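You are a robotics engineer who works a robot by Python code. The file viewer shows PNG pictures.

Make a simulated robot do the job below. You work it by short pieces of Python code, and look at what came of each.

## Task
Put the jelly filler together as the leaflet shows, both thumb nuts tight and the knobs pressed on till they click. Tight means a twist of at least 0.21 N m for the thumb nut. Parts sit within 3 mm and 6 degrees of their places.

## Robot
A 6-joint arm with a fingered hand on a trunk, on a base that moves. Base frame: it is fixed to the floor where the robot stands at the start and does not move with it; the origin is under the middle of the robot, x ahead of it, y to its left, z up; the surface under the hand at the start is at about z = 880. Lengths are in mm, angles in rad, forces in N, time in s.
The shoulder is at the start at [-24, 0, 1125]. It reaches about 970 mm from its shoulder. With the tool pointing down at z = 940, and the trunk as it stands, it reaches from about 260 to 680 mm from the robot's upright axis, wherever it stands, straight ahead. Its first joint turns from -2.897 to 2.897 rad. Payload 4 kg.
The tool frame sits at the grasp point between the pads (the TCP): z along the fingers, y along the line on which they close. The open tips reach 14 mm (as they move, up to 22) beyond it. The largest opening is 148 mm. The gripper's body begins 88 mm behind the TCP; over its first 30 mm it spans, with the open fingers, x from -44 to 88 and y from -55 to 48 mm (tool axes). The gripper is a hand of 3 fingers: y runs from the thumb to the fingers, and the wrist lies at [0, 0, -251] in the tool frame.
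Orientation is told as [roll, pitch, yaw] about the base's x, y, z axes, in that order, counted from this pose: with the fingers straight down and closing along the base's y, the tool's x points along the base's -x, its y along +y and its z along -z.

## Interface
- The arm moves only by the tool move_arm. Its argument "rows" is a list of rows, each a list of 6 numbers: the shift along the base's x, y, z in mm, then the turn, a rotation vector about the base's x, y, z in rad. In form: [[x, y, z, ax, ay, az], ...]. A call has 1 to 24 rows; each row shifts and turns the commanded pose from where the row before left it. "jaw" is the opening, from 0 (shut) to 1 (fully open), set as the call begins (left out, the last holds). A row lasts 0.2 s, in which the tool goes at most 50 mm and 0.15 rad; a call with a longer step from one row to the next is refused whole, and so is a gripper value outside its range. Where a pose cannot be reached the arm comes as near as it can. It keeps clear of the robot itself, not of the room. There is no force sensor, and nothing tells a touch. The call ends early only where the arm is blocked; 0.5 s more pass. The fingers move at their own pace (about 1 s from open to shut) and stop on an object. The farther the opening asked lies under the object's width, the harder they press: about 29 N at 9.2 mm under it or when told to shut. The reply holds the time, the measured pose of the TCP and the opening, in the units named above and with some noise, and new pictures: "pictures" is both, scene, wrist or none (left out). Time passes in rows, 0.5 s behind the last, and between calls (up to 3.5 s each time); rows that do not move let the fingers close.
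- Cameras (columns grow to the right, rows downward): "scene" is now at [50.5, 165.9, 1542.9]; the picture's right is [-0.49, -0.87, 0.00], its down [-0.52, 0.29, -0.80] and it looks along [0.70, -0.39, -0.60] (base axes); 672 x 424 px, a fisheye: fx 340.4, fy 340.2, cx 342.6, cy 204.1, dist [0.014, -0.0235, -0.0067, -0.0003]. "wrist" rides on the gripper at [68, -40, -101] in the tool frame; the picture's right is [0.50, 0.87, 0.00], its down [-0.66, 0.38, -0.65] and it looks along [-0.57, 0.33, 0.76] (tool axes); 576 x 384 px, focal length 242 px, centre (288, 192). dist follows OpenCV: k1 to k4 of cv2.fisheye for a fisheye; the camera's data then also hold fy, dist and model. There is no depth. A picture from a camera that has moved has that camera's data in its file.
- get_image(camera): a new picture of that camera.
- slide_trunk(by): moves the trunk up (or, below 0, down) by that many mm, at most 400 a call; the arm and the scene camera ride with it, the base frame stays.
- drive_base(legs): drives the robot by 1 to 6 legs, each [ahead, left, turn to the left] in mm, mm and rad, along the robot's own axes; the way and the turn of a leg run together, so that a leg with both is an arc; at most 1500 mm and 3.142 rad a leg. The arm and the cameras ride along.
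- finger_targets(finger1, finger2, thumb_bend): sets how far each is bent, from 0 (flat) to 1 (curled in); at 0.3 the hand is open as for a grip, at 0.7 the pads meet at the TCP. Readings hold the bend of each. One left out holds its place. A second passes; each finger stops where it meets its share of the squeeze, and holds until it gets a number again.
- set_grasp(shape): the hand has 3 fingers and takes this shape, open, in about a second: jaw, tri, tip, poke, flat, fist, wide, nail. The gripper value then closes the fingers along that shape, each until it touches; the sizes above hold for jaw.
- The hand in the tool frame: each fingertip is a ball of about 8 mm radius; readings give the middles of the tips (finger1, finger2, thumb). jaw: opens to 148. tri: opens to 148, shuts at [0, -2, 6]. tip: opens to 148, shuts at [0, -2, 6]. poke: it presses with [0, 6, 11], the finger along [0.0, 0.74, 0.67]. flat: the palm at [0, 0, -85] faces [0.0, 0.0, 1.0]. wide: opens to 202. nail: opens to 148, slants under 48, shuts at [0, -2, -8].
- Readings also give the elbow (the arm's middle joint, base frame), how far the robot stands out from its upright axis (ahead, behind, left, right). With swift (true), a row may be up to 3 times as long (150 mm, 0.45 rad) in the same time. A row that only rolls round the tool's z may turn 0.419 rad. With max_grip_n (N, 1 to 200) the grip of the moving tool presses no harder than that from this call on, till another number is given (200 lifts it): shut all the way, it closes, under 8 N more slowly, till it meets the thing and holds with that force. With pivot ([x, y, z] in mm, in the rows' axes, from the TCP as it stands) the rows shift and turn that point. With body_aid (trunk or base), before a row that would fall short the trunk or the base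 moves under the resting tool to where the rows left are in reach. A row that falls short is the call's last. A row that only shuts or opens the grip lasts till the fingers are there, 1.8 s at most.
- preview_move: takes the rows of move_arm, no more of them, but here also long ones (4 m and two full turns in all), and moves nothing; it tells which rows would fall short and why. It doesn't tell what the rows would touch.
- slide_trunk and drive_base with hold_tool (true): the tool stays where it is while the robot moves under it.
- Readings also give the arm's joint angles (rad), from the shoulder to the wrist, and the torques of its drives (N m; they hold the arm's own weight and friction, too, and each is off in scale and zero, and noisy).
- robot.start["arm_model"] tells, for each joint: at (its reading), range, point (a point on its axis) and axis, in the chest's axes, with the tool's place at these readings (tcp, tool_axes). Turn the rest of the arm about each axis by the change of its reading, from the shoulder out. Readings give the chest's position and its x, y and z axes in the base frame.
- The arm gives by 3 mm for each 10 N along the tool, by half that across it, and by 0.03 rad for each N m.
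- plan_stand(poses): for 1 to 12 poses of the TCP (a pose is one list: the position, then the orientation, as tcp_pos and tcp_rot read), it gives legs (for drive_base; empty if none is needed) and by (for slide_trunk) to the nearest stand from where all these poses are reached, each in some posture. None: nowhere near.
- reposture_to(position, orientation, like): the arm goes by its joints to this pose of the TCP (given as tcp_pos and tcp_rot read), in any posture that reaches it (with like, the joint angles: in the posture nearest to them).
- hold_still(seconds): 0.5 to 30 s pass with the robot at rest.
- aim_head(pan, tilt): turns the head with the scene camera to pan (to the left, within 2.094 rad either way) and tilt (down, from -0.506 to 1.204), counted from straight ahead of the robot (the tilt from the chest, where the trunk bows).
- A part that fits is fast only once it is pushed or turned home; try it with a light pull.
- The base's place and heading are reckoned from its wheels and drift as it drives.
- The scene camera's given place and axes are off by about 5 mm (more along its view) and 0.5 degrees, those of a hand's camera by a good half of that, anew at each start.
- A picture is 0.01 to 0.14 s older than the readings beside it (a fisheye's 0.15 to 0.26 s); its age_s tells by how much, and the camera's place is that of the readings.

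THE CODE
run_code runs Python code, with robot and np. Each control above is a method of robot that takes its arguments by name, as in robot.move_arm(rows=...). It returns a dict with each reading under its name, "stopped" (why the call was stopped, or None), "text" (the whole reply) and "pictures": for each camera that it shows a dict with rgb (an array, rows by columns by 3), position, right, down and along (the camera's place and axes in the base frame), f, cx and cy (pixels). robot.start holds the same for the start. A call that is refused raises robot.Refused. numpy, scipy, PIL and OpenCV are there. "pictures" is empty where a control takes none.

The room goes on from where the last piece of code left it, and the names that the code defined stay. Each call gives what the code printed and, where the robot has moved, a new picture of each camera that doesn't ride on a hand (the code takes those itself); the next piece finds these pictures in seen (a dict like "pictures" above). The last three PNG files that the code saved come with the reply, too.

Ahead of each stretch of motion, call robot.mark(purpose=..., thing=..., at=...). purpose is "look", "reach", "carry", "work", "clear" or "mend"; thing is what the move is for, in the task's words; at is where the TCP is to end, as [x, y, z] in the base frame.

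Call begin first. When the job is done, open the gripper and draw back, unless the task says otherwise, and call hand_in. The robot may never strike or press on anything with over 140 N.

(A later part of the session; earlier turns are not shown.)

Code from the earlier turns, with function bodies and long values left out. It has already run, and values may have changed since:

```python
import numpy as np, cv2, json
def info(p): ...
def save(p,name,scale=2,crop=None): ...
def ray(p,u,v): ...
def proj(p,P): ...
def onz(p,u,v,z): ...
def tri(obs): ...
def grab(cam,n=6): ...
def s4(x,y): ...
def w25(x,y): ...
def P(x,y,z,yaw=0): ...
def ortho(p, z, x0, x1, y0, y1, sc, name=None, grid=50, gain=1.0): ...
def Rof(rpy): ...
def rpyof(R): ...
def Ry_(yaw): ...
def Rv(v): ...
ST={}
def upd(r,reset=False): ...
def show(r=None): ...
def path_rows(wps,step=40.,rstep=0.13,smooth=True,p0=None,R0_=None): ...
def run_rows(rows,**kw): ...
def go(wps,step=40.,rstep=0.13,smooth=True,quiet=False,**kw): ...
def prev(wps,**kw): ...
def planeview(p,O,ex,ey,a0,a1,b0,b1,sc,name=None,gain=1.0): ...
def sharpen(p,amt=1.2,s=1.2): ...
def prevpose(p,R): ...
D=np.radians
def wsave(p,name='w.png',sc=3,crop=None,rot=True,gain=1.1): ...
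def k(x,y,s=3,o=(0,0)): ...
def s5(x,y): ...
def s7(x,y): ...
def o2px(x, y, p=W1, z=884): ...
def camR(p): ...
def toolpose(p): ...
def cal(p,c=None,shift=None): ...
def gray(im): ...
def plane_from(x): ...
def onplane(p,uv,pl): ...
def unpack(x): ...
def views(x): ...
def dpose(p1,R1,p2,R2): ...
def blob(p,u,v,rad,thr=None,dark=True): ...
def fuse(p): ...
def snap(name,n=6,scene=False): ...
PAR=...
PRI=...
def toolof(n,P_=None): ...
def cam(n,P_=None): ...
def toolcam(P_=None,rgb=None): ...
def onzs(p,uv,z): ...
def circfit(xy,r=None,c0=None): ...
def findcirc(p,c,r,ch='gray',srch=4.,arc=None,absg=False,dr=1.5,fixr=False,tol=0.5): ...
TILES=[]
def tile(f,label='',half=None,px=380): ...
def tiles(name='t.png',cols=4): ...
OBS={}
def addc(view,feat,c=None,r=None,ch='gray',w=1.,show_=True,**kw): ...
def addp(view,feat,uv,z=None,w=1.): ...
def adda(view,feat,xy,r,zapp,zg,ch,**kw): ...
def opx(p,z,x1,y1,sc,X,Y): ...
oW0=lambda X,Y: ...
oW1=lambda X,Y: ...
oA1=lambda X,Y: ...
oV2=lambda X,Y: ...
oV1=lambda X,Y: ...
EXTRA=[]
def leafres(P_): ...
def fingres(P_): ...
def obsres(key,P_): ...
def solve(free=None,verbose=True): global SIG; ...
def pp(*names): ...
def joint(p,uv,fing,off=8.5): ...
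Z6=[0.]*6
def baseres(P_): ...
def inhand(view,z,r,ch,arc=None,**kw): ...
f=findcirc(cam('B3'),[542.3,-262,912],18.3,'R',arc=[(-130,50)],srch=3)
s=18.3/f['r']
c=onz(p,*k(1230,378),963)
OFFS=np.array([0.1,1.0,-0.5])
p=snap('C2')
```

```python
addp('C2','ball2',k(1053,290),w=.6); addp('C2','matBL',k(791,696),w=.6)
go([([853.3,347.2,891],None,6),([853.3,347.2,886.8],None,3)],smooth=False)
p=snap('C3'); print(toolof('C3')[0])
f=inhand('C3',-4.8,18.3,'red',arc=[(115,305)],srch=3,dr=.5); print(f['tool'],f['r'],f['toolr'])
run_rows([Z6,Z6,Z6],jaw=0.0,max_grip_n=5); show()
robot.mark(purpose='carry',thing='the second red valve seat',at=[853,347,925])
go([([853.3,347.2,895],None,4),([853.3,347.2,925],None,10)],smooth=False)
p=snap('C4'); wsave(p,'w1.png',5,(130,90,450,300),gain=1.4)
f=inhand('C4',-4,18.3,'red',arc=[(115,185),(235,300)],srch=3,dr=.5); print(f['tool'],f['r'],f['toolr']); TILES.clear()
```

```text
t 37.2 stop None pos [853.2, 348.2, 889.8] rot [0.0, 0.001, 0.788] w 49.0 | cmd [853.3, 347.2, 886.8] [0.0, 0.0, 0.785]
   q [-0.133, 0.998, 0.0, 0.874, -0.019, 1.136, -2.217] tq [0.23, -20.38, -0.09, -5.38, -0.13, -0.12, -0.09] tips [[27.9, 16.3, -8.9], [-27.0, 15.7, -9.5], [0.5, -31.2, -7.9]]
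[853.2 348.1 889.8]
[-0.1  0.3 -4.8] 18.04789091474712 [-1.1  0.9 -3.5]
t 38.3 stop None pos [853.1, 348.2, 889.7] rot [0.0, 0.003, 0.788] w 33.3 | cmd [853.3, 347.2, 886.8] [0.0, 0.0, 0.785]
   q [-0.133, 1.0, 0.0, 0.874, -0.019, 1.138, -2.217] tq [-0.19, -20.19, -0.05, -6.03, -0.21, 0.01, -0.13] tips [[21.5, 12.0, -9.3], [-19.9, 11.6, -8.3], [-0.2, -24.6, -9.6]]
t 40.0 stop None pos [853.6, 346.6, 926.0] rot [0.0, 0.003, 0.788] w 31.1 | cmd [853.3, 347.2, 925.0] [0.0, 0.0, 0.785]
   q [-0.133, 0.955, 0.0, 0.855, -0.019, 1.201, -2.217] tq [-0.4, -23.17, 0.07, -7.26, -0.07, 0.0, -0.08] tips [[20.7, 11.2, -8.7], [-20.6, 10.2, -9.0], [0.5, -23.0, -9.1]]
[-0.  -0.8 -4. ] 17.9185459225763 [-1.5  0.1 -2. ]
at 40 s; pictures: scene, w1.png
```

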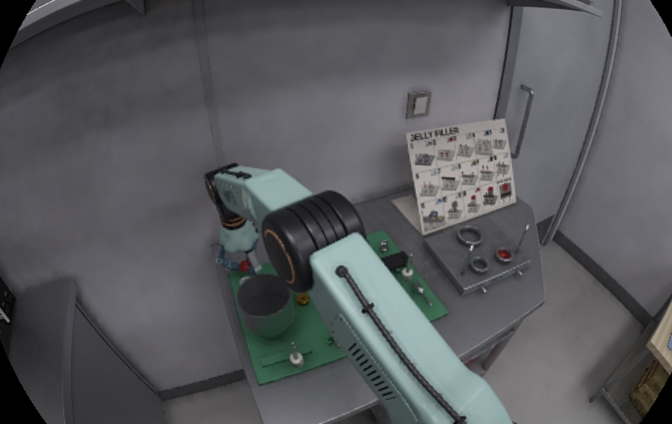

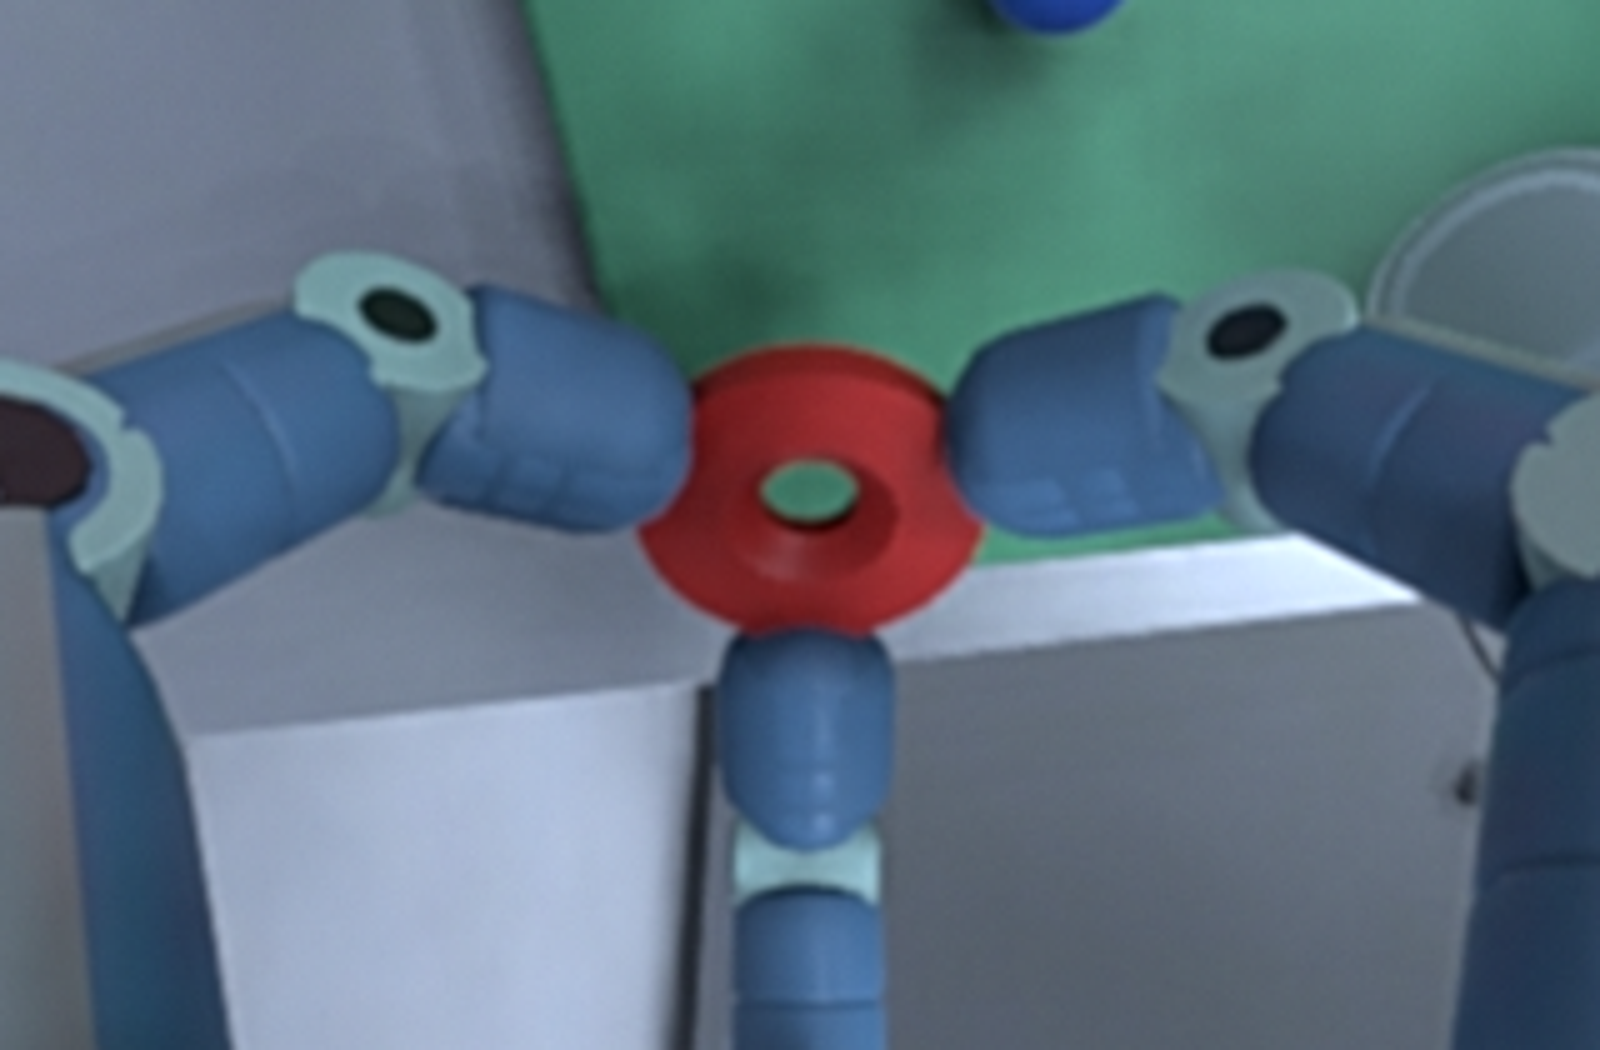

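```python
Rl=Ry_(D(-8)); t_=np.r_[PAR['sL'][:2],930.0]-Rl@np.array([-.4,0,0])
robot.mark(purpose='carry',thing='the second red valve seat',at=t_.tolist())
go([([850,335,975],None,35),([800,220,1020],Ry_(D(34))),([570,-150,1045],Ry_(D(-6))),(np.r_[t_[:2],1020],Rl,30),(np.r_[t_[:2],945],None,38),(t_,None,7.5)],step=46)
p=snap('B4'); wsave(p,'w1.png',5,(130,90,450,300),gain=1.4); print(toolof('B4')[0])
ortho(p,929,520,595,-210,-135,10,'o1.png',grid=10,gain=1.5)
```

```text
t 44.6 stop None pos [556.5, -172.5, 930.4] rot [0.001, 0.003, -0.138] w 30.8 | cmd [556.6, -173.1, 930.0] [0.0, 0.0, -0.14]
   q [0.86, 0.668, 0.0, 1.508, 0.129, 0.887, -2.368] tq [2.41, -20.16, -0.26, -6.36, -0.07, -0.11, -0.07] tips [[20.7, 11.2, -8.7], [-20.6, 10.2, -9.0], [0.5, -23.0, -9.1]]
[ 556.1 -172.6  930.2]
at 45 s; pictures: scene, w1.png, o1.png
```

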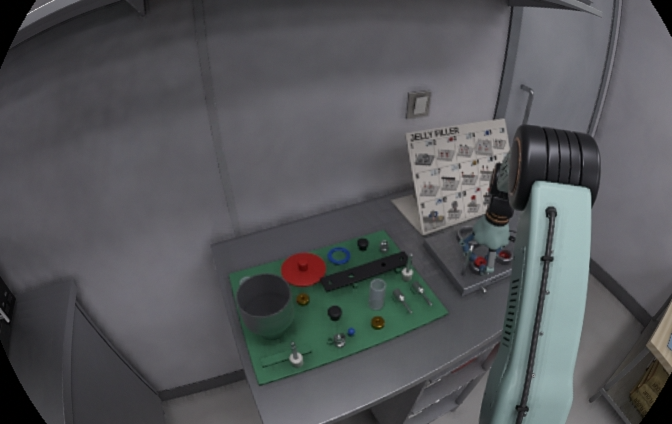

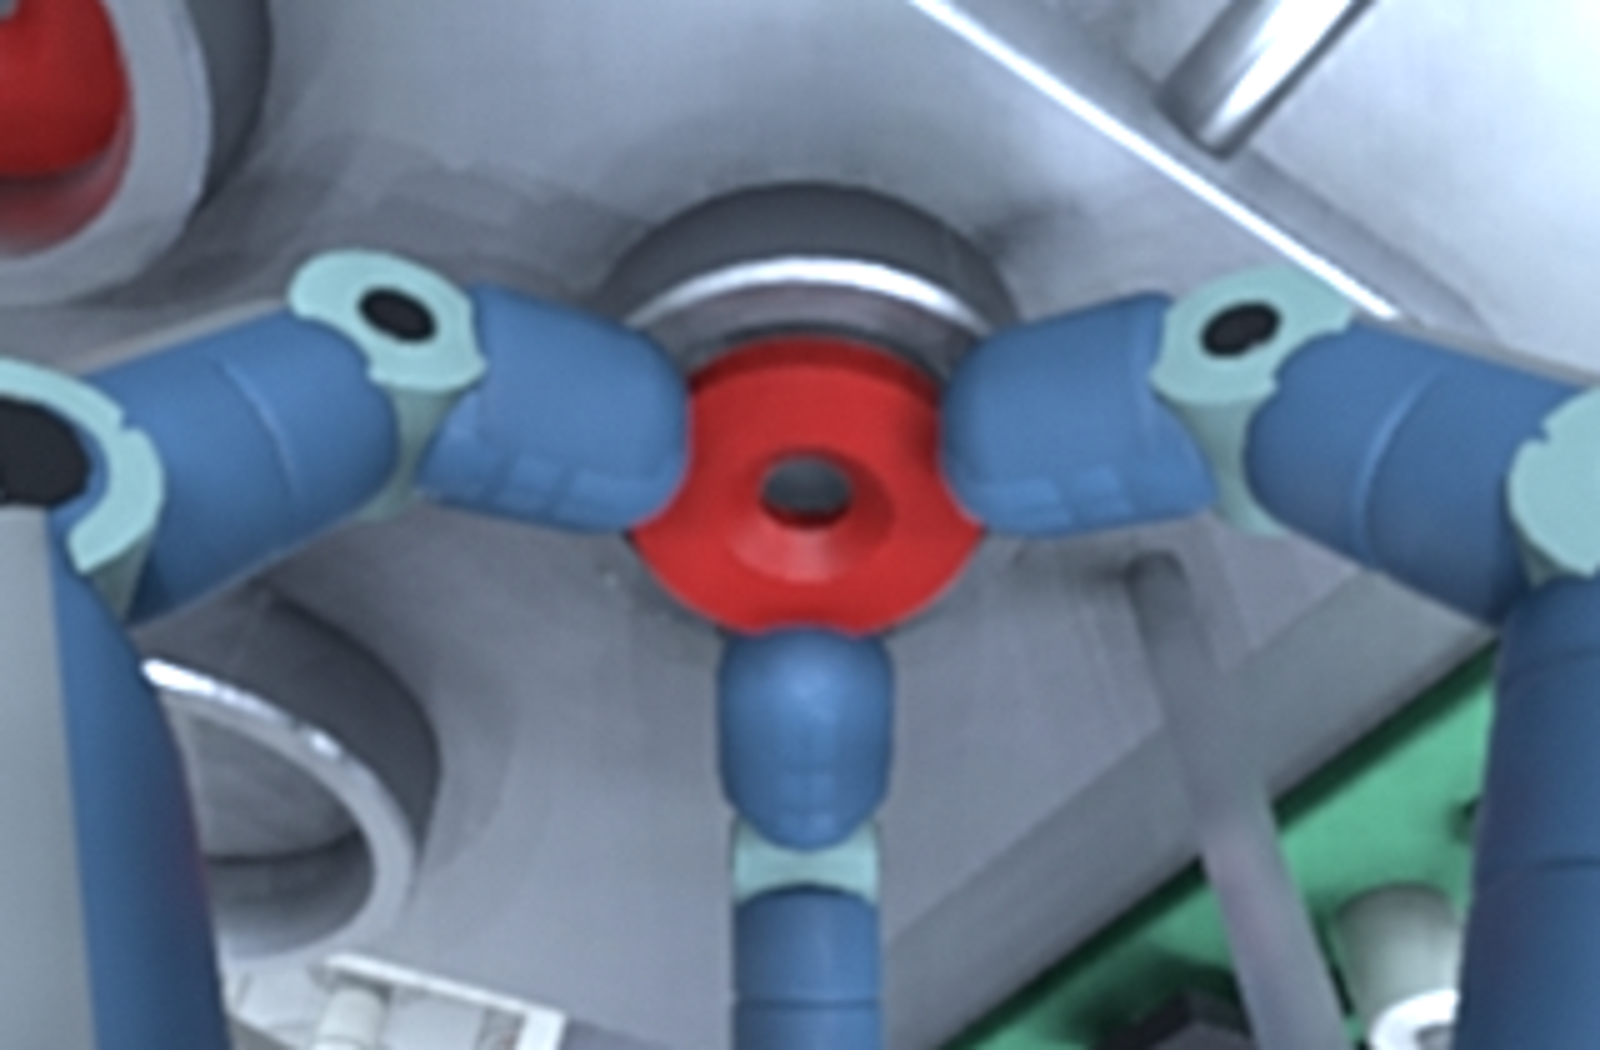

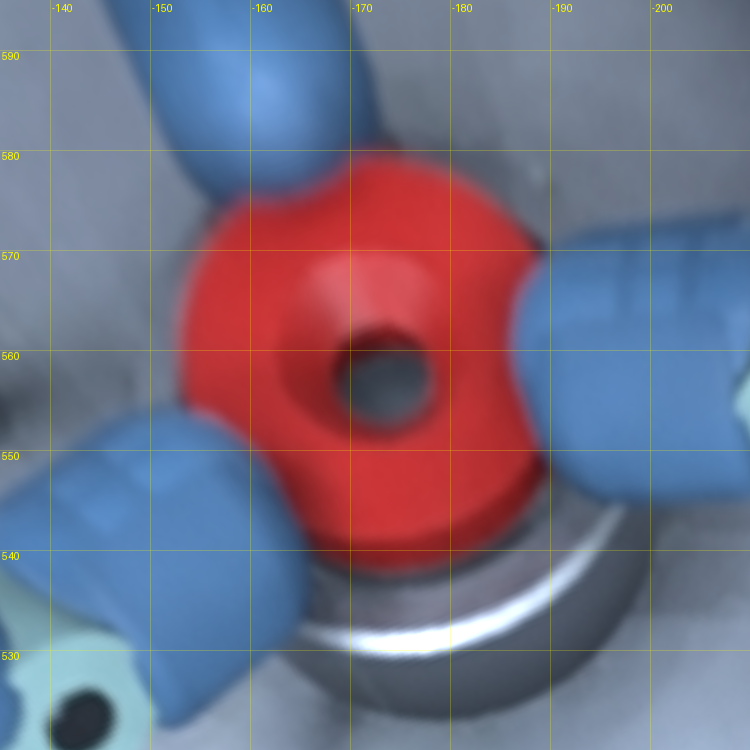

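```python
robot.mark(purpose='clear',thing='the second red valve seat',at=[557,-173,1040])
run_rows([Z6],jaw=48/148,max_grip_n=200); show()
go([([557,-173,1040],None)],step=30)
p=snap('B5'); wsave(p)
```

```text
t 45.6 stop None pos [556.4, -172.5, 930.6] rot [0.001, 0.003, -0.138] w 48.6 | cmd [556.6, -173.1, 930.0] [0.0, 0.0, -0.14]
   q [0.862, 0.667, 0.0, 1.508, 0.129, 0.887, -2.368] tq [1.55, -19.19, -0.04, -6.42, -0.1, -0.11, 0.0] tips [[26.8, 15.4, -8.0], [-26.6, 15.8, -9.0], [-0.4, -32.0, -8.3]]
t 46.8 stop None pos [555.7, -172.4, 1040.2] rot [-0.001, 0.002, -0.138] w 48.6 | cmd [557.0, -173.0, 1040.0] [0.0, 0.0, -0.14]
   q [0.881, 0.529, 0.0, 1.412, 0.112, 1.119, -2.356] tq [1.77, -17.89, -0.09, -7.67, -0.16, -0.01, -0.09] tips [[26.8, 15.9, -7.4], [-27.7, 16.2, -8.5], [-0.4, -32.0, -8.3]]
at 47 s; pictures: scene, w.png
```

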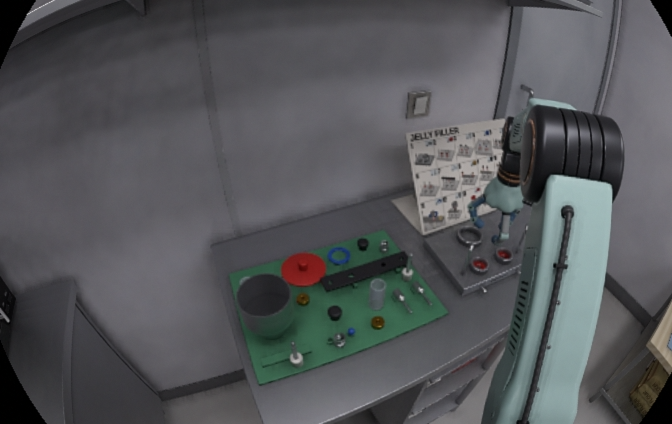

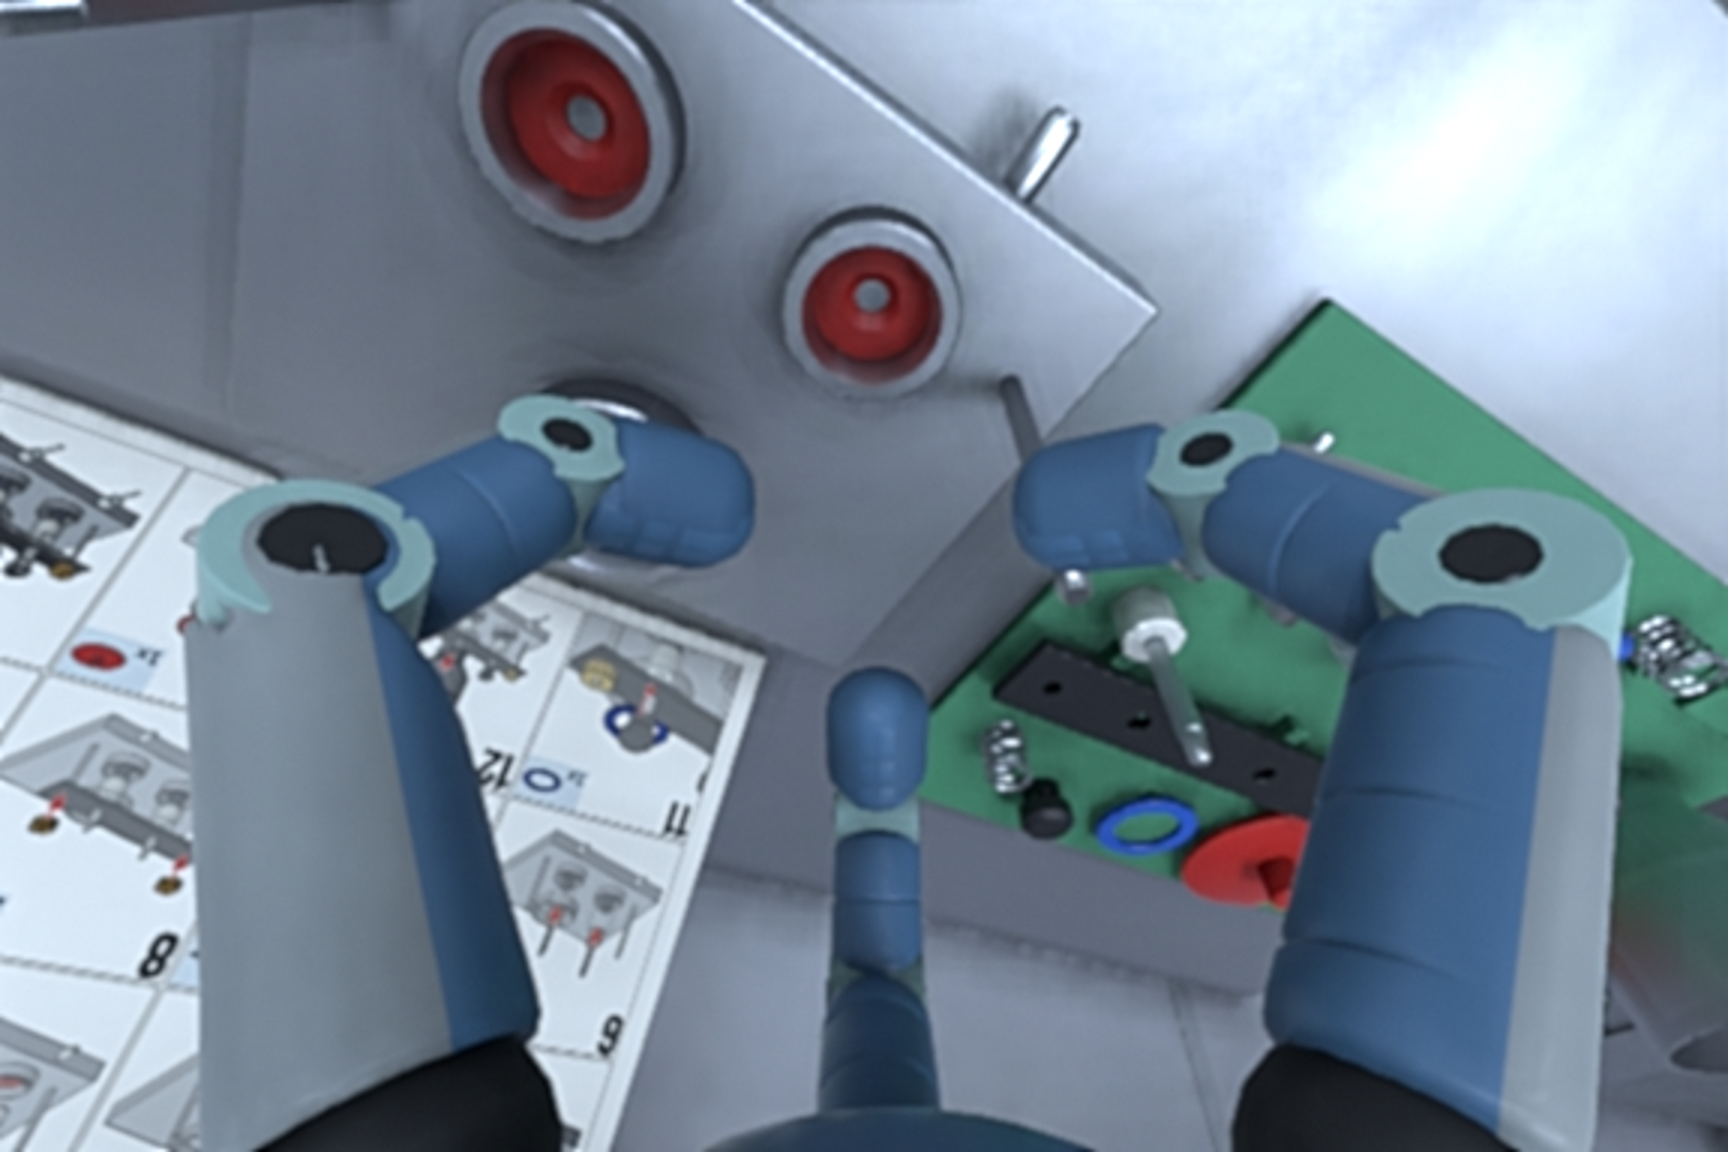

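```python
addc('B5','sR',ch='red',srch=2,absg=True,w=.5); addc('B5','sL',ch='red',srch=2,absg=True,w=.5)
addp('B5','bh4',k(1052,687),w=.6); addp('B5','bh2',k(1265,773),w=.5); addp('B5','pLtop',k(1076,594),w=.4); addp('B5','pist2top',k(1201,761),w=.4)
addp('B5','plFL',k(1157,311),z=912,w=.6); addp('V2','plFL',k(551,181),w=.6)
addp('B5','matFR',k(1331,303),z=889,w=.6); addp('W0','matFR',oW0(1071,975),w=.4)
for v,uvs in {'B5':{'hL':(871,297),'hR':(586,118)},'B3':{'hR':tuple(np.array(k(804,396,5,(130,40)))*3+1)}}.items():
    for f,uv in uvs.items(): addp(v,f,k(*uv),z=913)
solve(); pp('mount','sL','sR','hL','hR','pLtop','plFL','matFR','bar1','pist2top'); tiles()
robot.mark(purpose='reach',thing='the first barrel',at=[619.7,111.6,953])
r=upd(robot.set_grasp(shape='tri')); show()
go([([612,80,1040],Ry_(D(-38))),([619.7,111.6,1010],Ry_(D(-40)),25)],step=40,jaw=56/148)
p=snap('D1'); wsave(p)
```

```text
cost 119.1 worst [(1.1, ('C1', 'bar2')), (0.8, ('W1', 'pist2top')), (0.7, ('V2', 'pist2top')), (0.7, ('C1', 'ball2'))]
mount     [-2.37, -5.05, 0.97, -3.28, -0.83, -8.96, -0.39] +- [0.3, 0.6, 0.6, 1.2, 1.3, 1.1, 1.7]
sL        [557.11, -173.29, 928.33, 20.66] +- [0.4, 0.4, 0.9, 0.1]
sR        [542.33, -262.14, 928.35, 20.64] +- [0.4, 0.4, 0.9, 0.1]
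hL        [556.34, -173.85, 913.01] +- [9.8, 4.1, 29.3]
hR        [542.7, -262.6, 909.96] +- [2.7, 2.4, 8.6]
pLtop     [566.18, -119.16, 1015.13] +- [0.4, 0.5, 1.0]
plFL      [527.78, -88.17, 908.13] +- [0.7, 0.8, 1.8]
matFR     [506.58, -22.93, 886.15] +- [1.0, 1.8, 2.8]
bar1      [619.6, 111.55, 962.92, 17.57] +- [0.4, 0.6, 0.8, 0.2]
pist2top  [647.65, -1.59, 975.4] +- [0.6, 0.6, 1.1]
t 47.7 stop None pos [555.7, -172.3, 1039.9] rot [0.001, 0.003, -0.137] w 143.9 | cmd [557.0, -173.0, 1040.0] [0.0, 0.0, -0.14]
   q [0.881, 0.529, 0.0, 1.41, 0.112, 1.121, -2.356] tq [1.56, -18.35, 0.07, -7.19, -0.09, -0.11, -0.02] tips [[68.4, 40.1, 6.7], [-69.6, 40.3, 6.7], [-0.5, -80.6, 6.9]]
t 50.0 stop None pos [620.0, 111.8, 1010.0] rot [-0.005, 0.001, -0.697] w 53.5 | cmd [619.7, 111.6, 1010.0] [0.0, 0.0, -0.698]
   q [0.332, 0.271, 0.0, 1.88, 0.049, 0.867, -1.232] tq [0.64, -14.15, 0.12, -6.8, -0.05, 0.03, -0.08] tips [[29.7, 17.4, 6.1], [-29.0, 17.3, 5.2], [-0.1, -35.3, 5.8]]
at 50 s; pictures: scene, t.png, w.png
```

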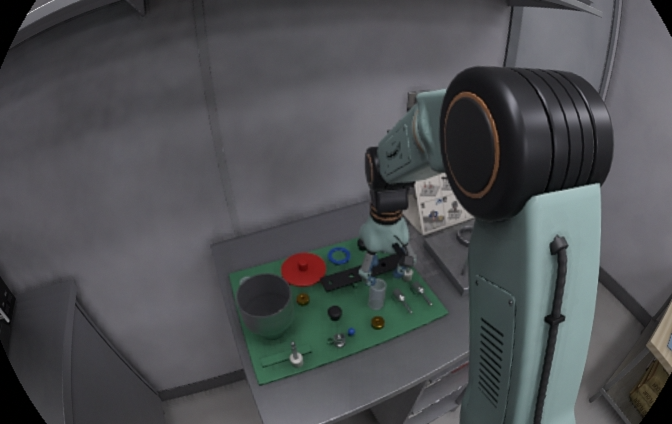

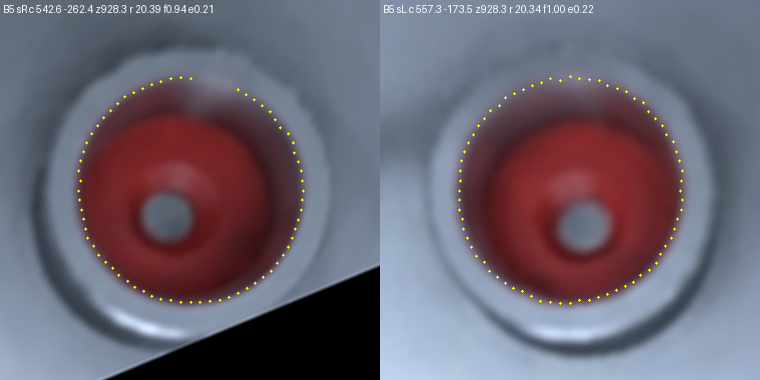

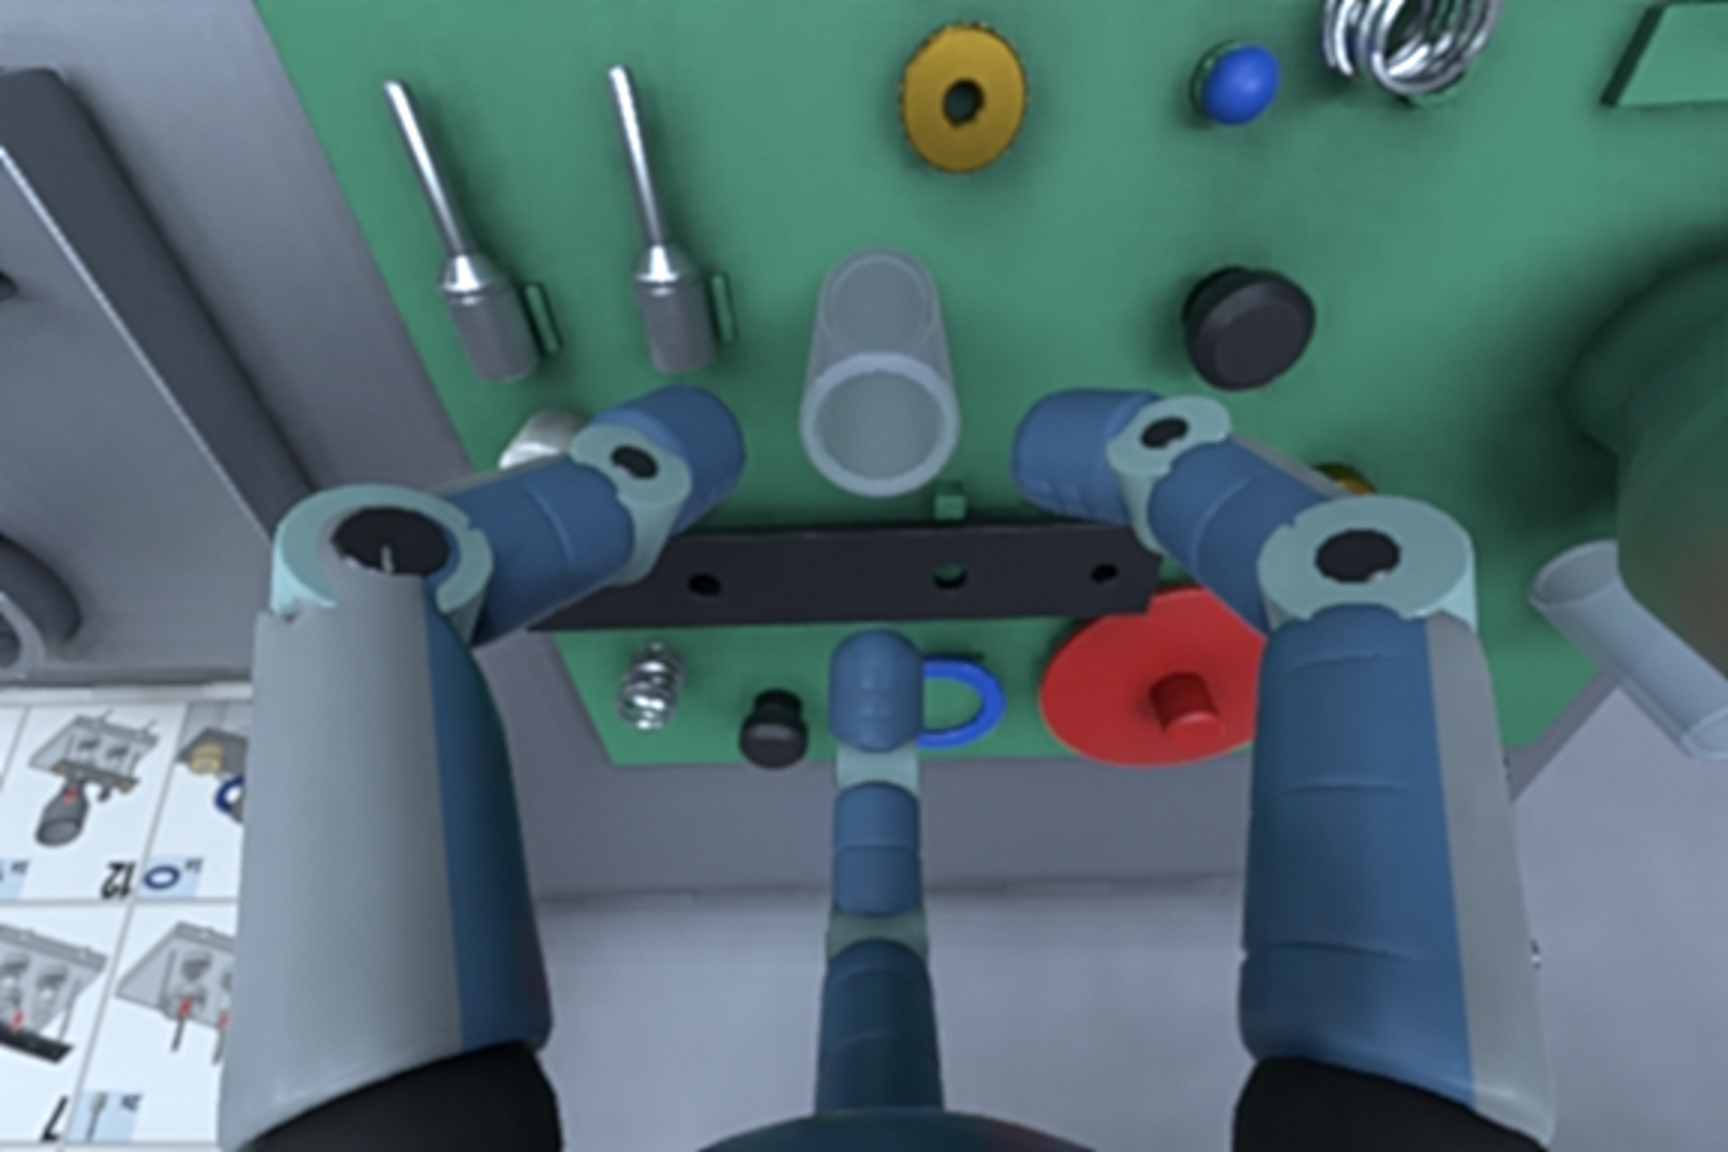

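```python
del OBS[('C1','bar2')]; addc('C1','bar2',r=18,ch='gray',arc=[(170,330)],srch=3,absg=True,fixr=True,w=.3)
addc('D1','bar1',ch='gray',srch=2); addc('D1','nut1',ch='yellow',srch=2)
addc('D1','knob1',ch='green',srch=3,absg=True,arc=[(-60,150)],w=.5)
addp('D1','ball1',k(1241,85),w=.6); addp('D1','bh1',k(1104,572),w=.6); addp('D1','bh2',k(949,575),w=.6); addp('D1','matBR',k(612,765),w=.5)
addp('D1','bh3',k(704,584),z=908,w=.6); addp('B5','bh3',k(1139,721),w=.6); addp('W1','bh3',oW1(1178,552),w=.4)
addc('D1','lid',ch='red',srch=3,arc=[(-130,30)],w=.5)
solve(); pp('mount','bar1','bar2','nut1','knob1','ball1','bh1','bh2','bh3','bh4','lid'); tiles()
ortho(cam('D1'),889,520,860,-60,320,4,'o1.png',grid=20,gain=1.3)
```

```text
cost 109.3 worst [(0.9, ('W1', 'pist2top')), (0.9, ('C1', 'ball2')), (0.8, ('W1', 'ball2')), (0.7, ('V2', 'pist2top'))]
mount     [-2.23, -4.97, 0.95, -3.33, -1.55, -9.15, -0.47] +- [0.3, 0.5, 0.6, 1.1, 1.3, 1.1, 1.6]
bar1      [619.62, 111.66, 963.0, 17.95] +- [0.3, 0.4, 0.7, 0.1]
bar2      [767.18, 366.6, 963.0, 17.95] +- [0.9, 0.8, 0.8, 0.2]
nut1      [569.97, 139.69, 901.78, 14.73] +- [0.3, 0.4, 0.9, 0.1]
knob1     [635.98, 212.96, 913.24, 15.8] +- [0.3, 0.4, 0.9, 0.1]
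ball1     [577.46, 204.64, 900.79] +- [0.4, 0.5, 1.1]
bh1       [719.41, 177.67, 909.57] +- [3.6, 1.1, 4.1]
bh2       [714.34, 123.11, 907.78] +- [0.7, 0.7, 0.9]
bh3       [702.83, 33.54, 908.49] +- [1.4, 1.0, 1.6]
bh4       [696.73, -21.17, 908.76] +- [1.0, 0.7, 1.6]
lid       [797.89, 213.35, 901.26, 58.35] +- [1.4, 0.4, 1.5, 0.4]
at 50 s; pictures: t.png, o1.png
```

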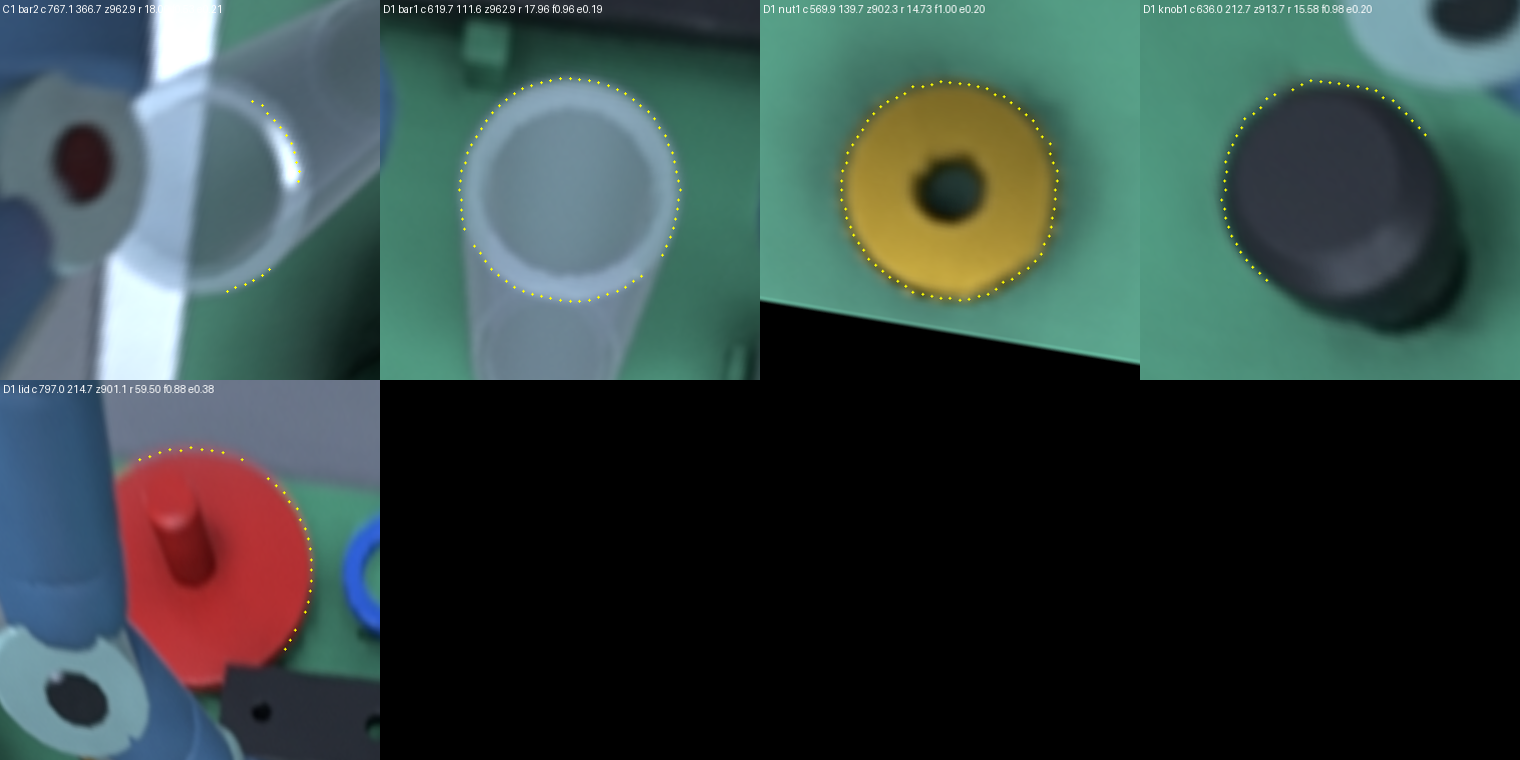

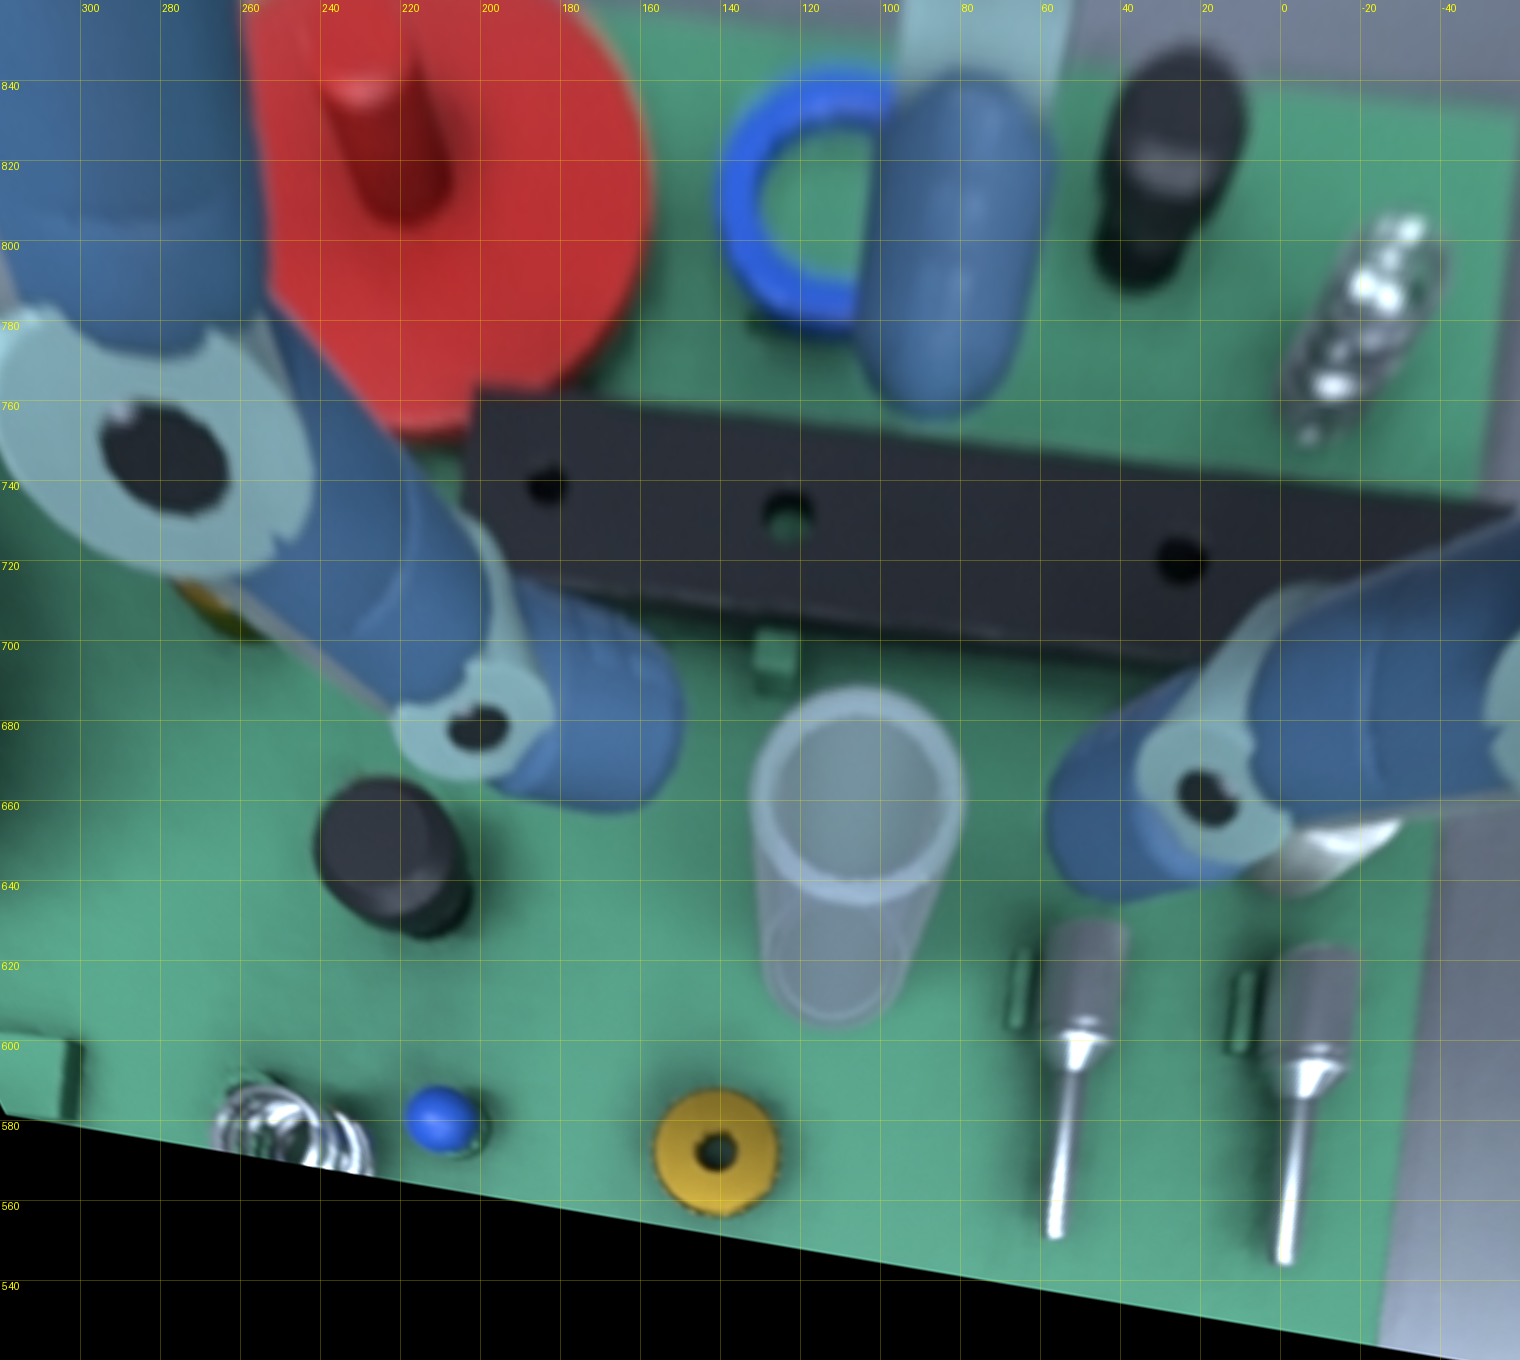

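```python
go([([619.5,111.6,975],None,25),([619.5,111.6,950],None,13)],smooth=False)
run_rows([Z6],jaw=0.0,max_grip_n=10); show()
p=snap('D2'); print(toolof('D2')[0])
f=inhand('D2',-13,18,'gray',srch=3,dr=.5,arc=[(115,305)]); print(f['tool'],f['r'],f['toolr'])
robot.mark(purpose='carry',thing='the first barrel',at=[542.3,-262.1,1030])
go([([619.5,111.6,960],None,10),([619.5,111.6,1020],None,30)],smooth=False)
p=snap('D3'); wsave(p,'w1.png',5,(130,60,450,300),gain=1.4)
f=inhand('D3',-13,18,'gray',srch=3,dr=.5,arc=[(115,305)]); print(f['tool'],f['r'],f['toolr'])
f=inhand('D3',61,18,'notgreen',srch=3,dr=.5,arc=[(-50,110)]); print(f['tool'],f['r'],f['toolr']); tiles()
```

```text
t 51.2 stop None pos [619.7, 110.5, 950.2] rot [-0.004, 0.001, -0.697] w 54.8 | cmd [619.5, 111.6, 950.0] [0.0, 0.0, -0.698]
   q [0.326, 0.372, 0.0, 1.93, 0.058, 0.716, -1.241] tq [0.53, -15.42, -0.08, -5.55, -0.04, -0.14, 0.0] tips [[31.0, 17.7, 5.7], [-31.4, 17.9, 5.8], [-0.2, -35.7, 5.8]]
t 52.9 stop None pos [619.6, 110.6, 950.5] rot [-0.004, 0.001, -0.697] w 30.8 | cmd [619.5, 111.6, 950.0] [0.0, 0.0, -0.698]
   q [0.326, 0.37, 0.0, 1.93, 0.058, 0.716, -1.241] tq [0.4, -14.88, 0.07, -5.65, -0.12, -0.03, -0.05] tips [[19.2, 10.4, 6.4], [-19.6, 11.2, 5.6], [-0.1, -23.1, 5.4]]
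[618.9 111.4 949.7]
[ -0.5  -0.2 -13. ] 18.195379871222627 [  0.3  -0.7 -13.9]
t 54.0 stop None pos [619.8, 111.6, 1020.7] rot [-0.004, 0.001, -0.697] w 31.3 | cmd [619.5, 111.6, 1020.0] [0.0, 0.0, -0.698]
   q [0.332, 0.253, 0.0, 1.873, 0.051, 0.89, -1.234] tq [0.61, -13.55, -0.11, -6.73, -0.1, 0.05, -0.08] tips [[19.2, 10.4, 6.4], [-19.6, 11.2, 5.6], [-0.1, -23.1, 5.4]]
[ -0.7  -0.  -13. ] 17.841672659869875 [ -1.3   0.4 -12.3]
[-1.   0.8 61. ] 18.497626872844656 [ 1.  -0.4 56.7]
at 54 s; pictures: scene, w1.png, t.png
```

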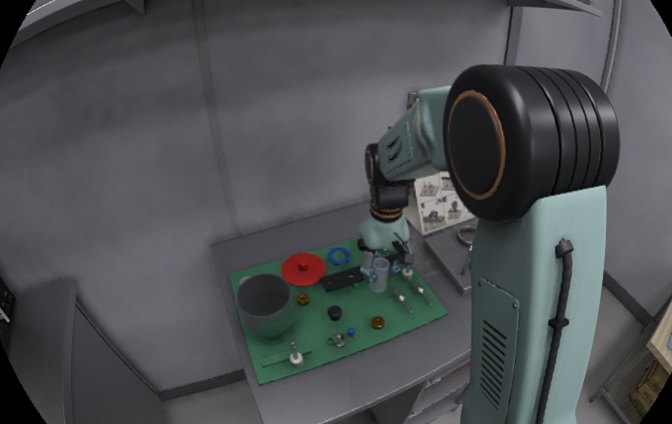

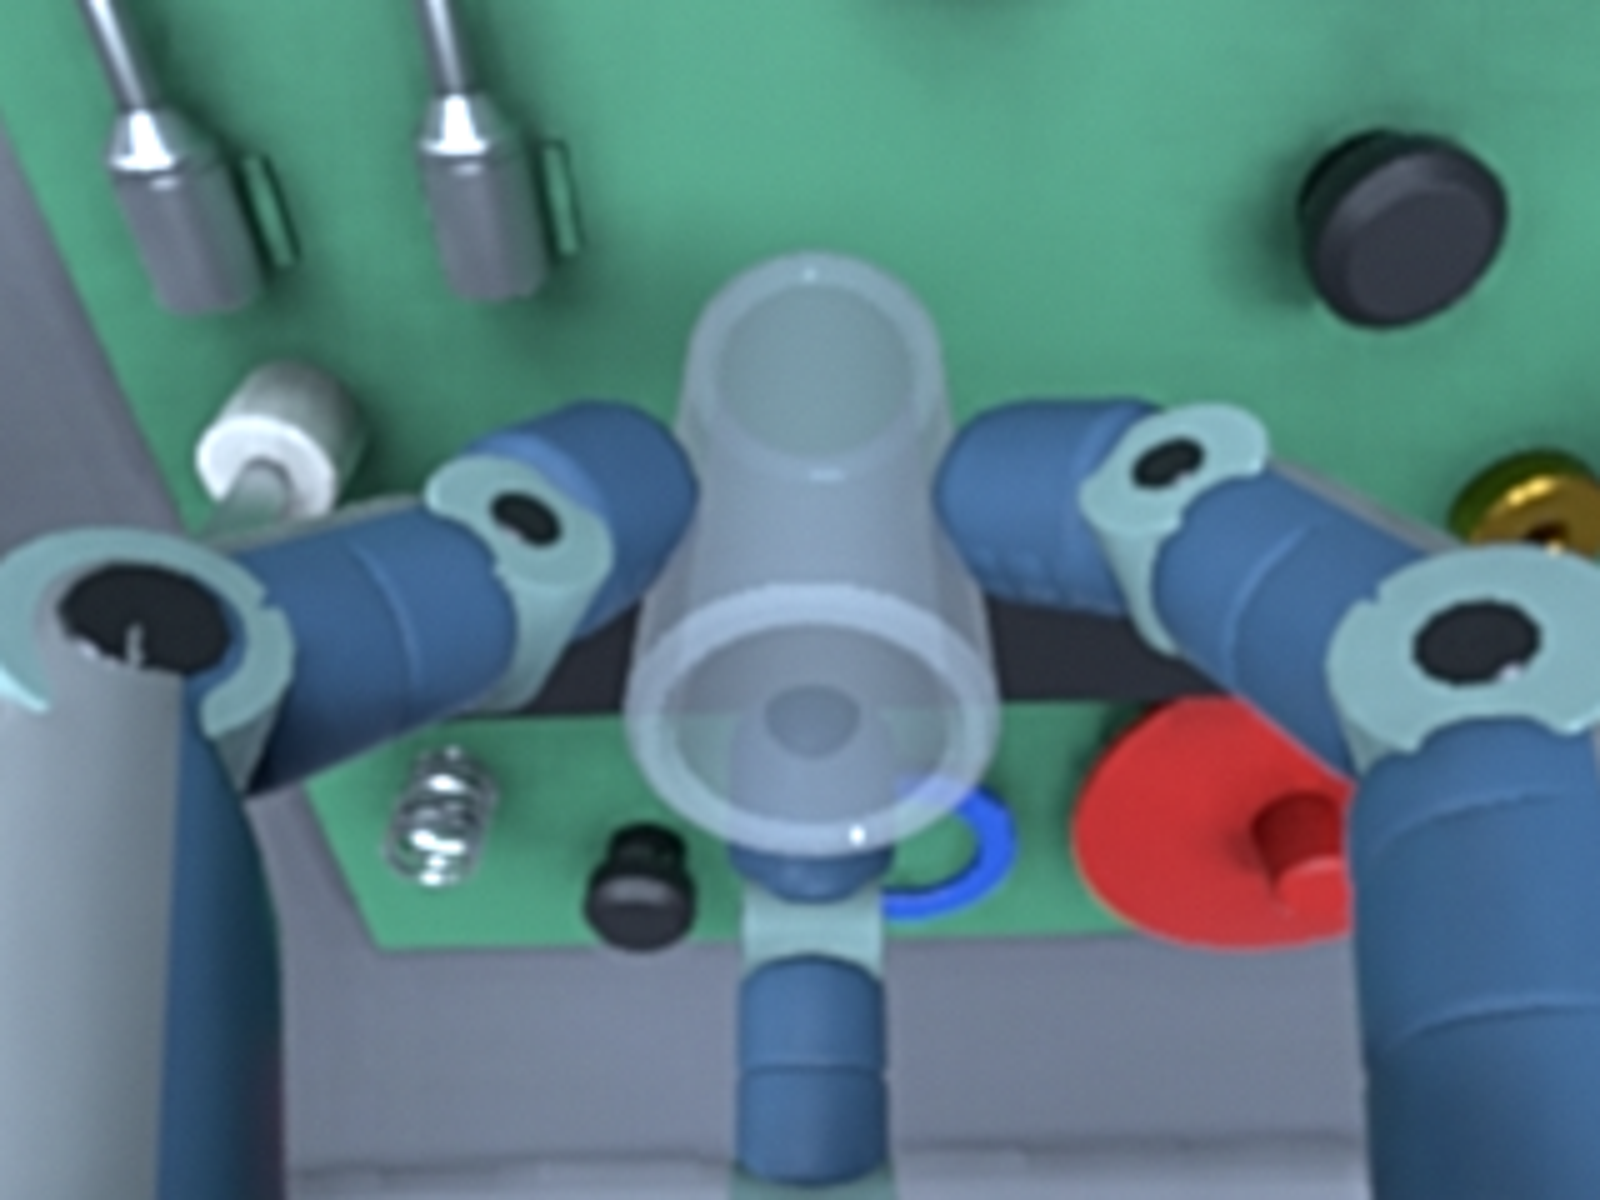

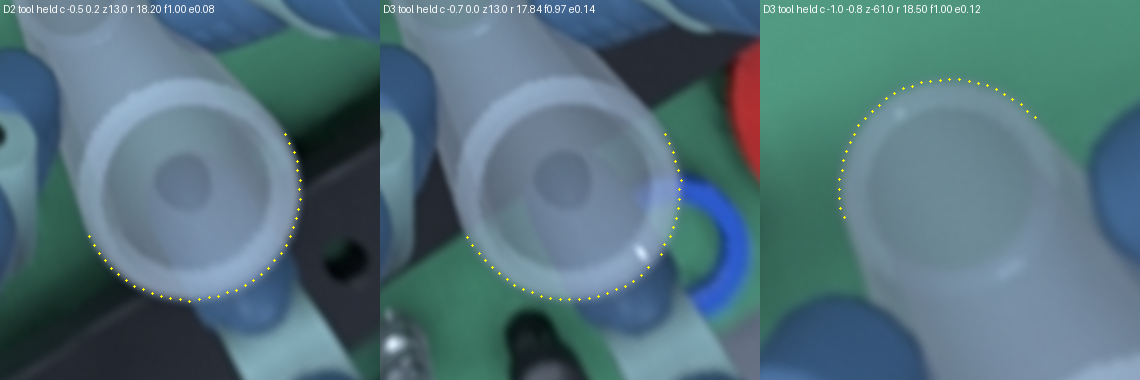

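```python
Rr=Ry_(D(-70)); t_=np.r_[PAR['sR'][:2],999.]-Rr@np.array([-.3,0.1,0])
robot.mark(purpose='carry',thing='the first barrel',at=[t_[0],t_[1],973])
go([([610,60,1070],Ry_(D(-44))),([570,-110,1095],Ry_(D(-58))),([545,-250,1085],Rr),(np.r_[t_[:2],1050],None,30),(t_,None,18)],step=42)
p=snap('E1'); wsave(p,'w1.png',5,(130,30,450,270),gain=1.4); print(toolof('E1')[0])
f=inhand('E1',-13,18,'gray',srch=3,dr=.5,arc=[(115,305)],absg=True); print(f['tool'],f['r'],f['toolr']); TILES.clear()
ortho(p,928.3,505,580,-300,-225,10,'o1.png',grid=10,gain=1.5)
```

```text
t 57.7 stop None pos [542.5, -261.5, 999.2] rot [0.0, -0.001, -1.225] w 31.3 | cmd [542.1, -261.9, 999.0] [0.0, 0.0, -1.222]
   q [0.983, 0.756, 0.0, 1.143, 0.12, 1.173, -1.368] tq [1.99, -21.58, -0.23, -7.64, -0.04, -0.04, -0.12] tips [[19.2, 10.4, 6.4], [-19.6, 11.2, 5.6], [-0.1, -23.1, 5.4]]
[ 542.2 -261.4  998.8]
[ -1.5   0.3 -13. ] 17.22461008105813 [-4.7  2.2 -9.2]
at 58 s; pictures: scene, w1.png, o1.png
```

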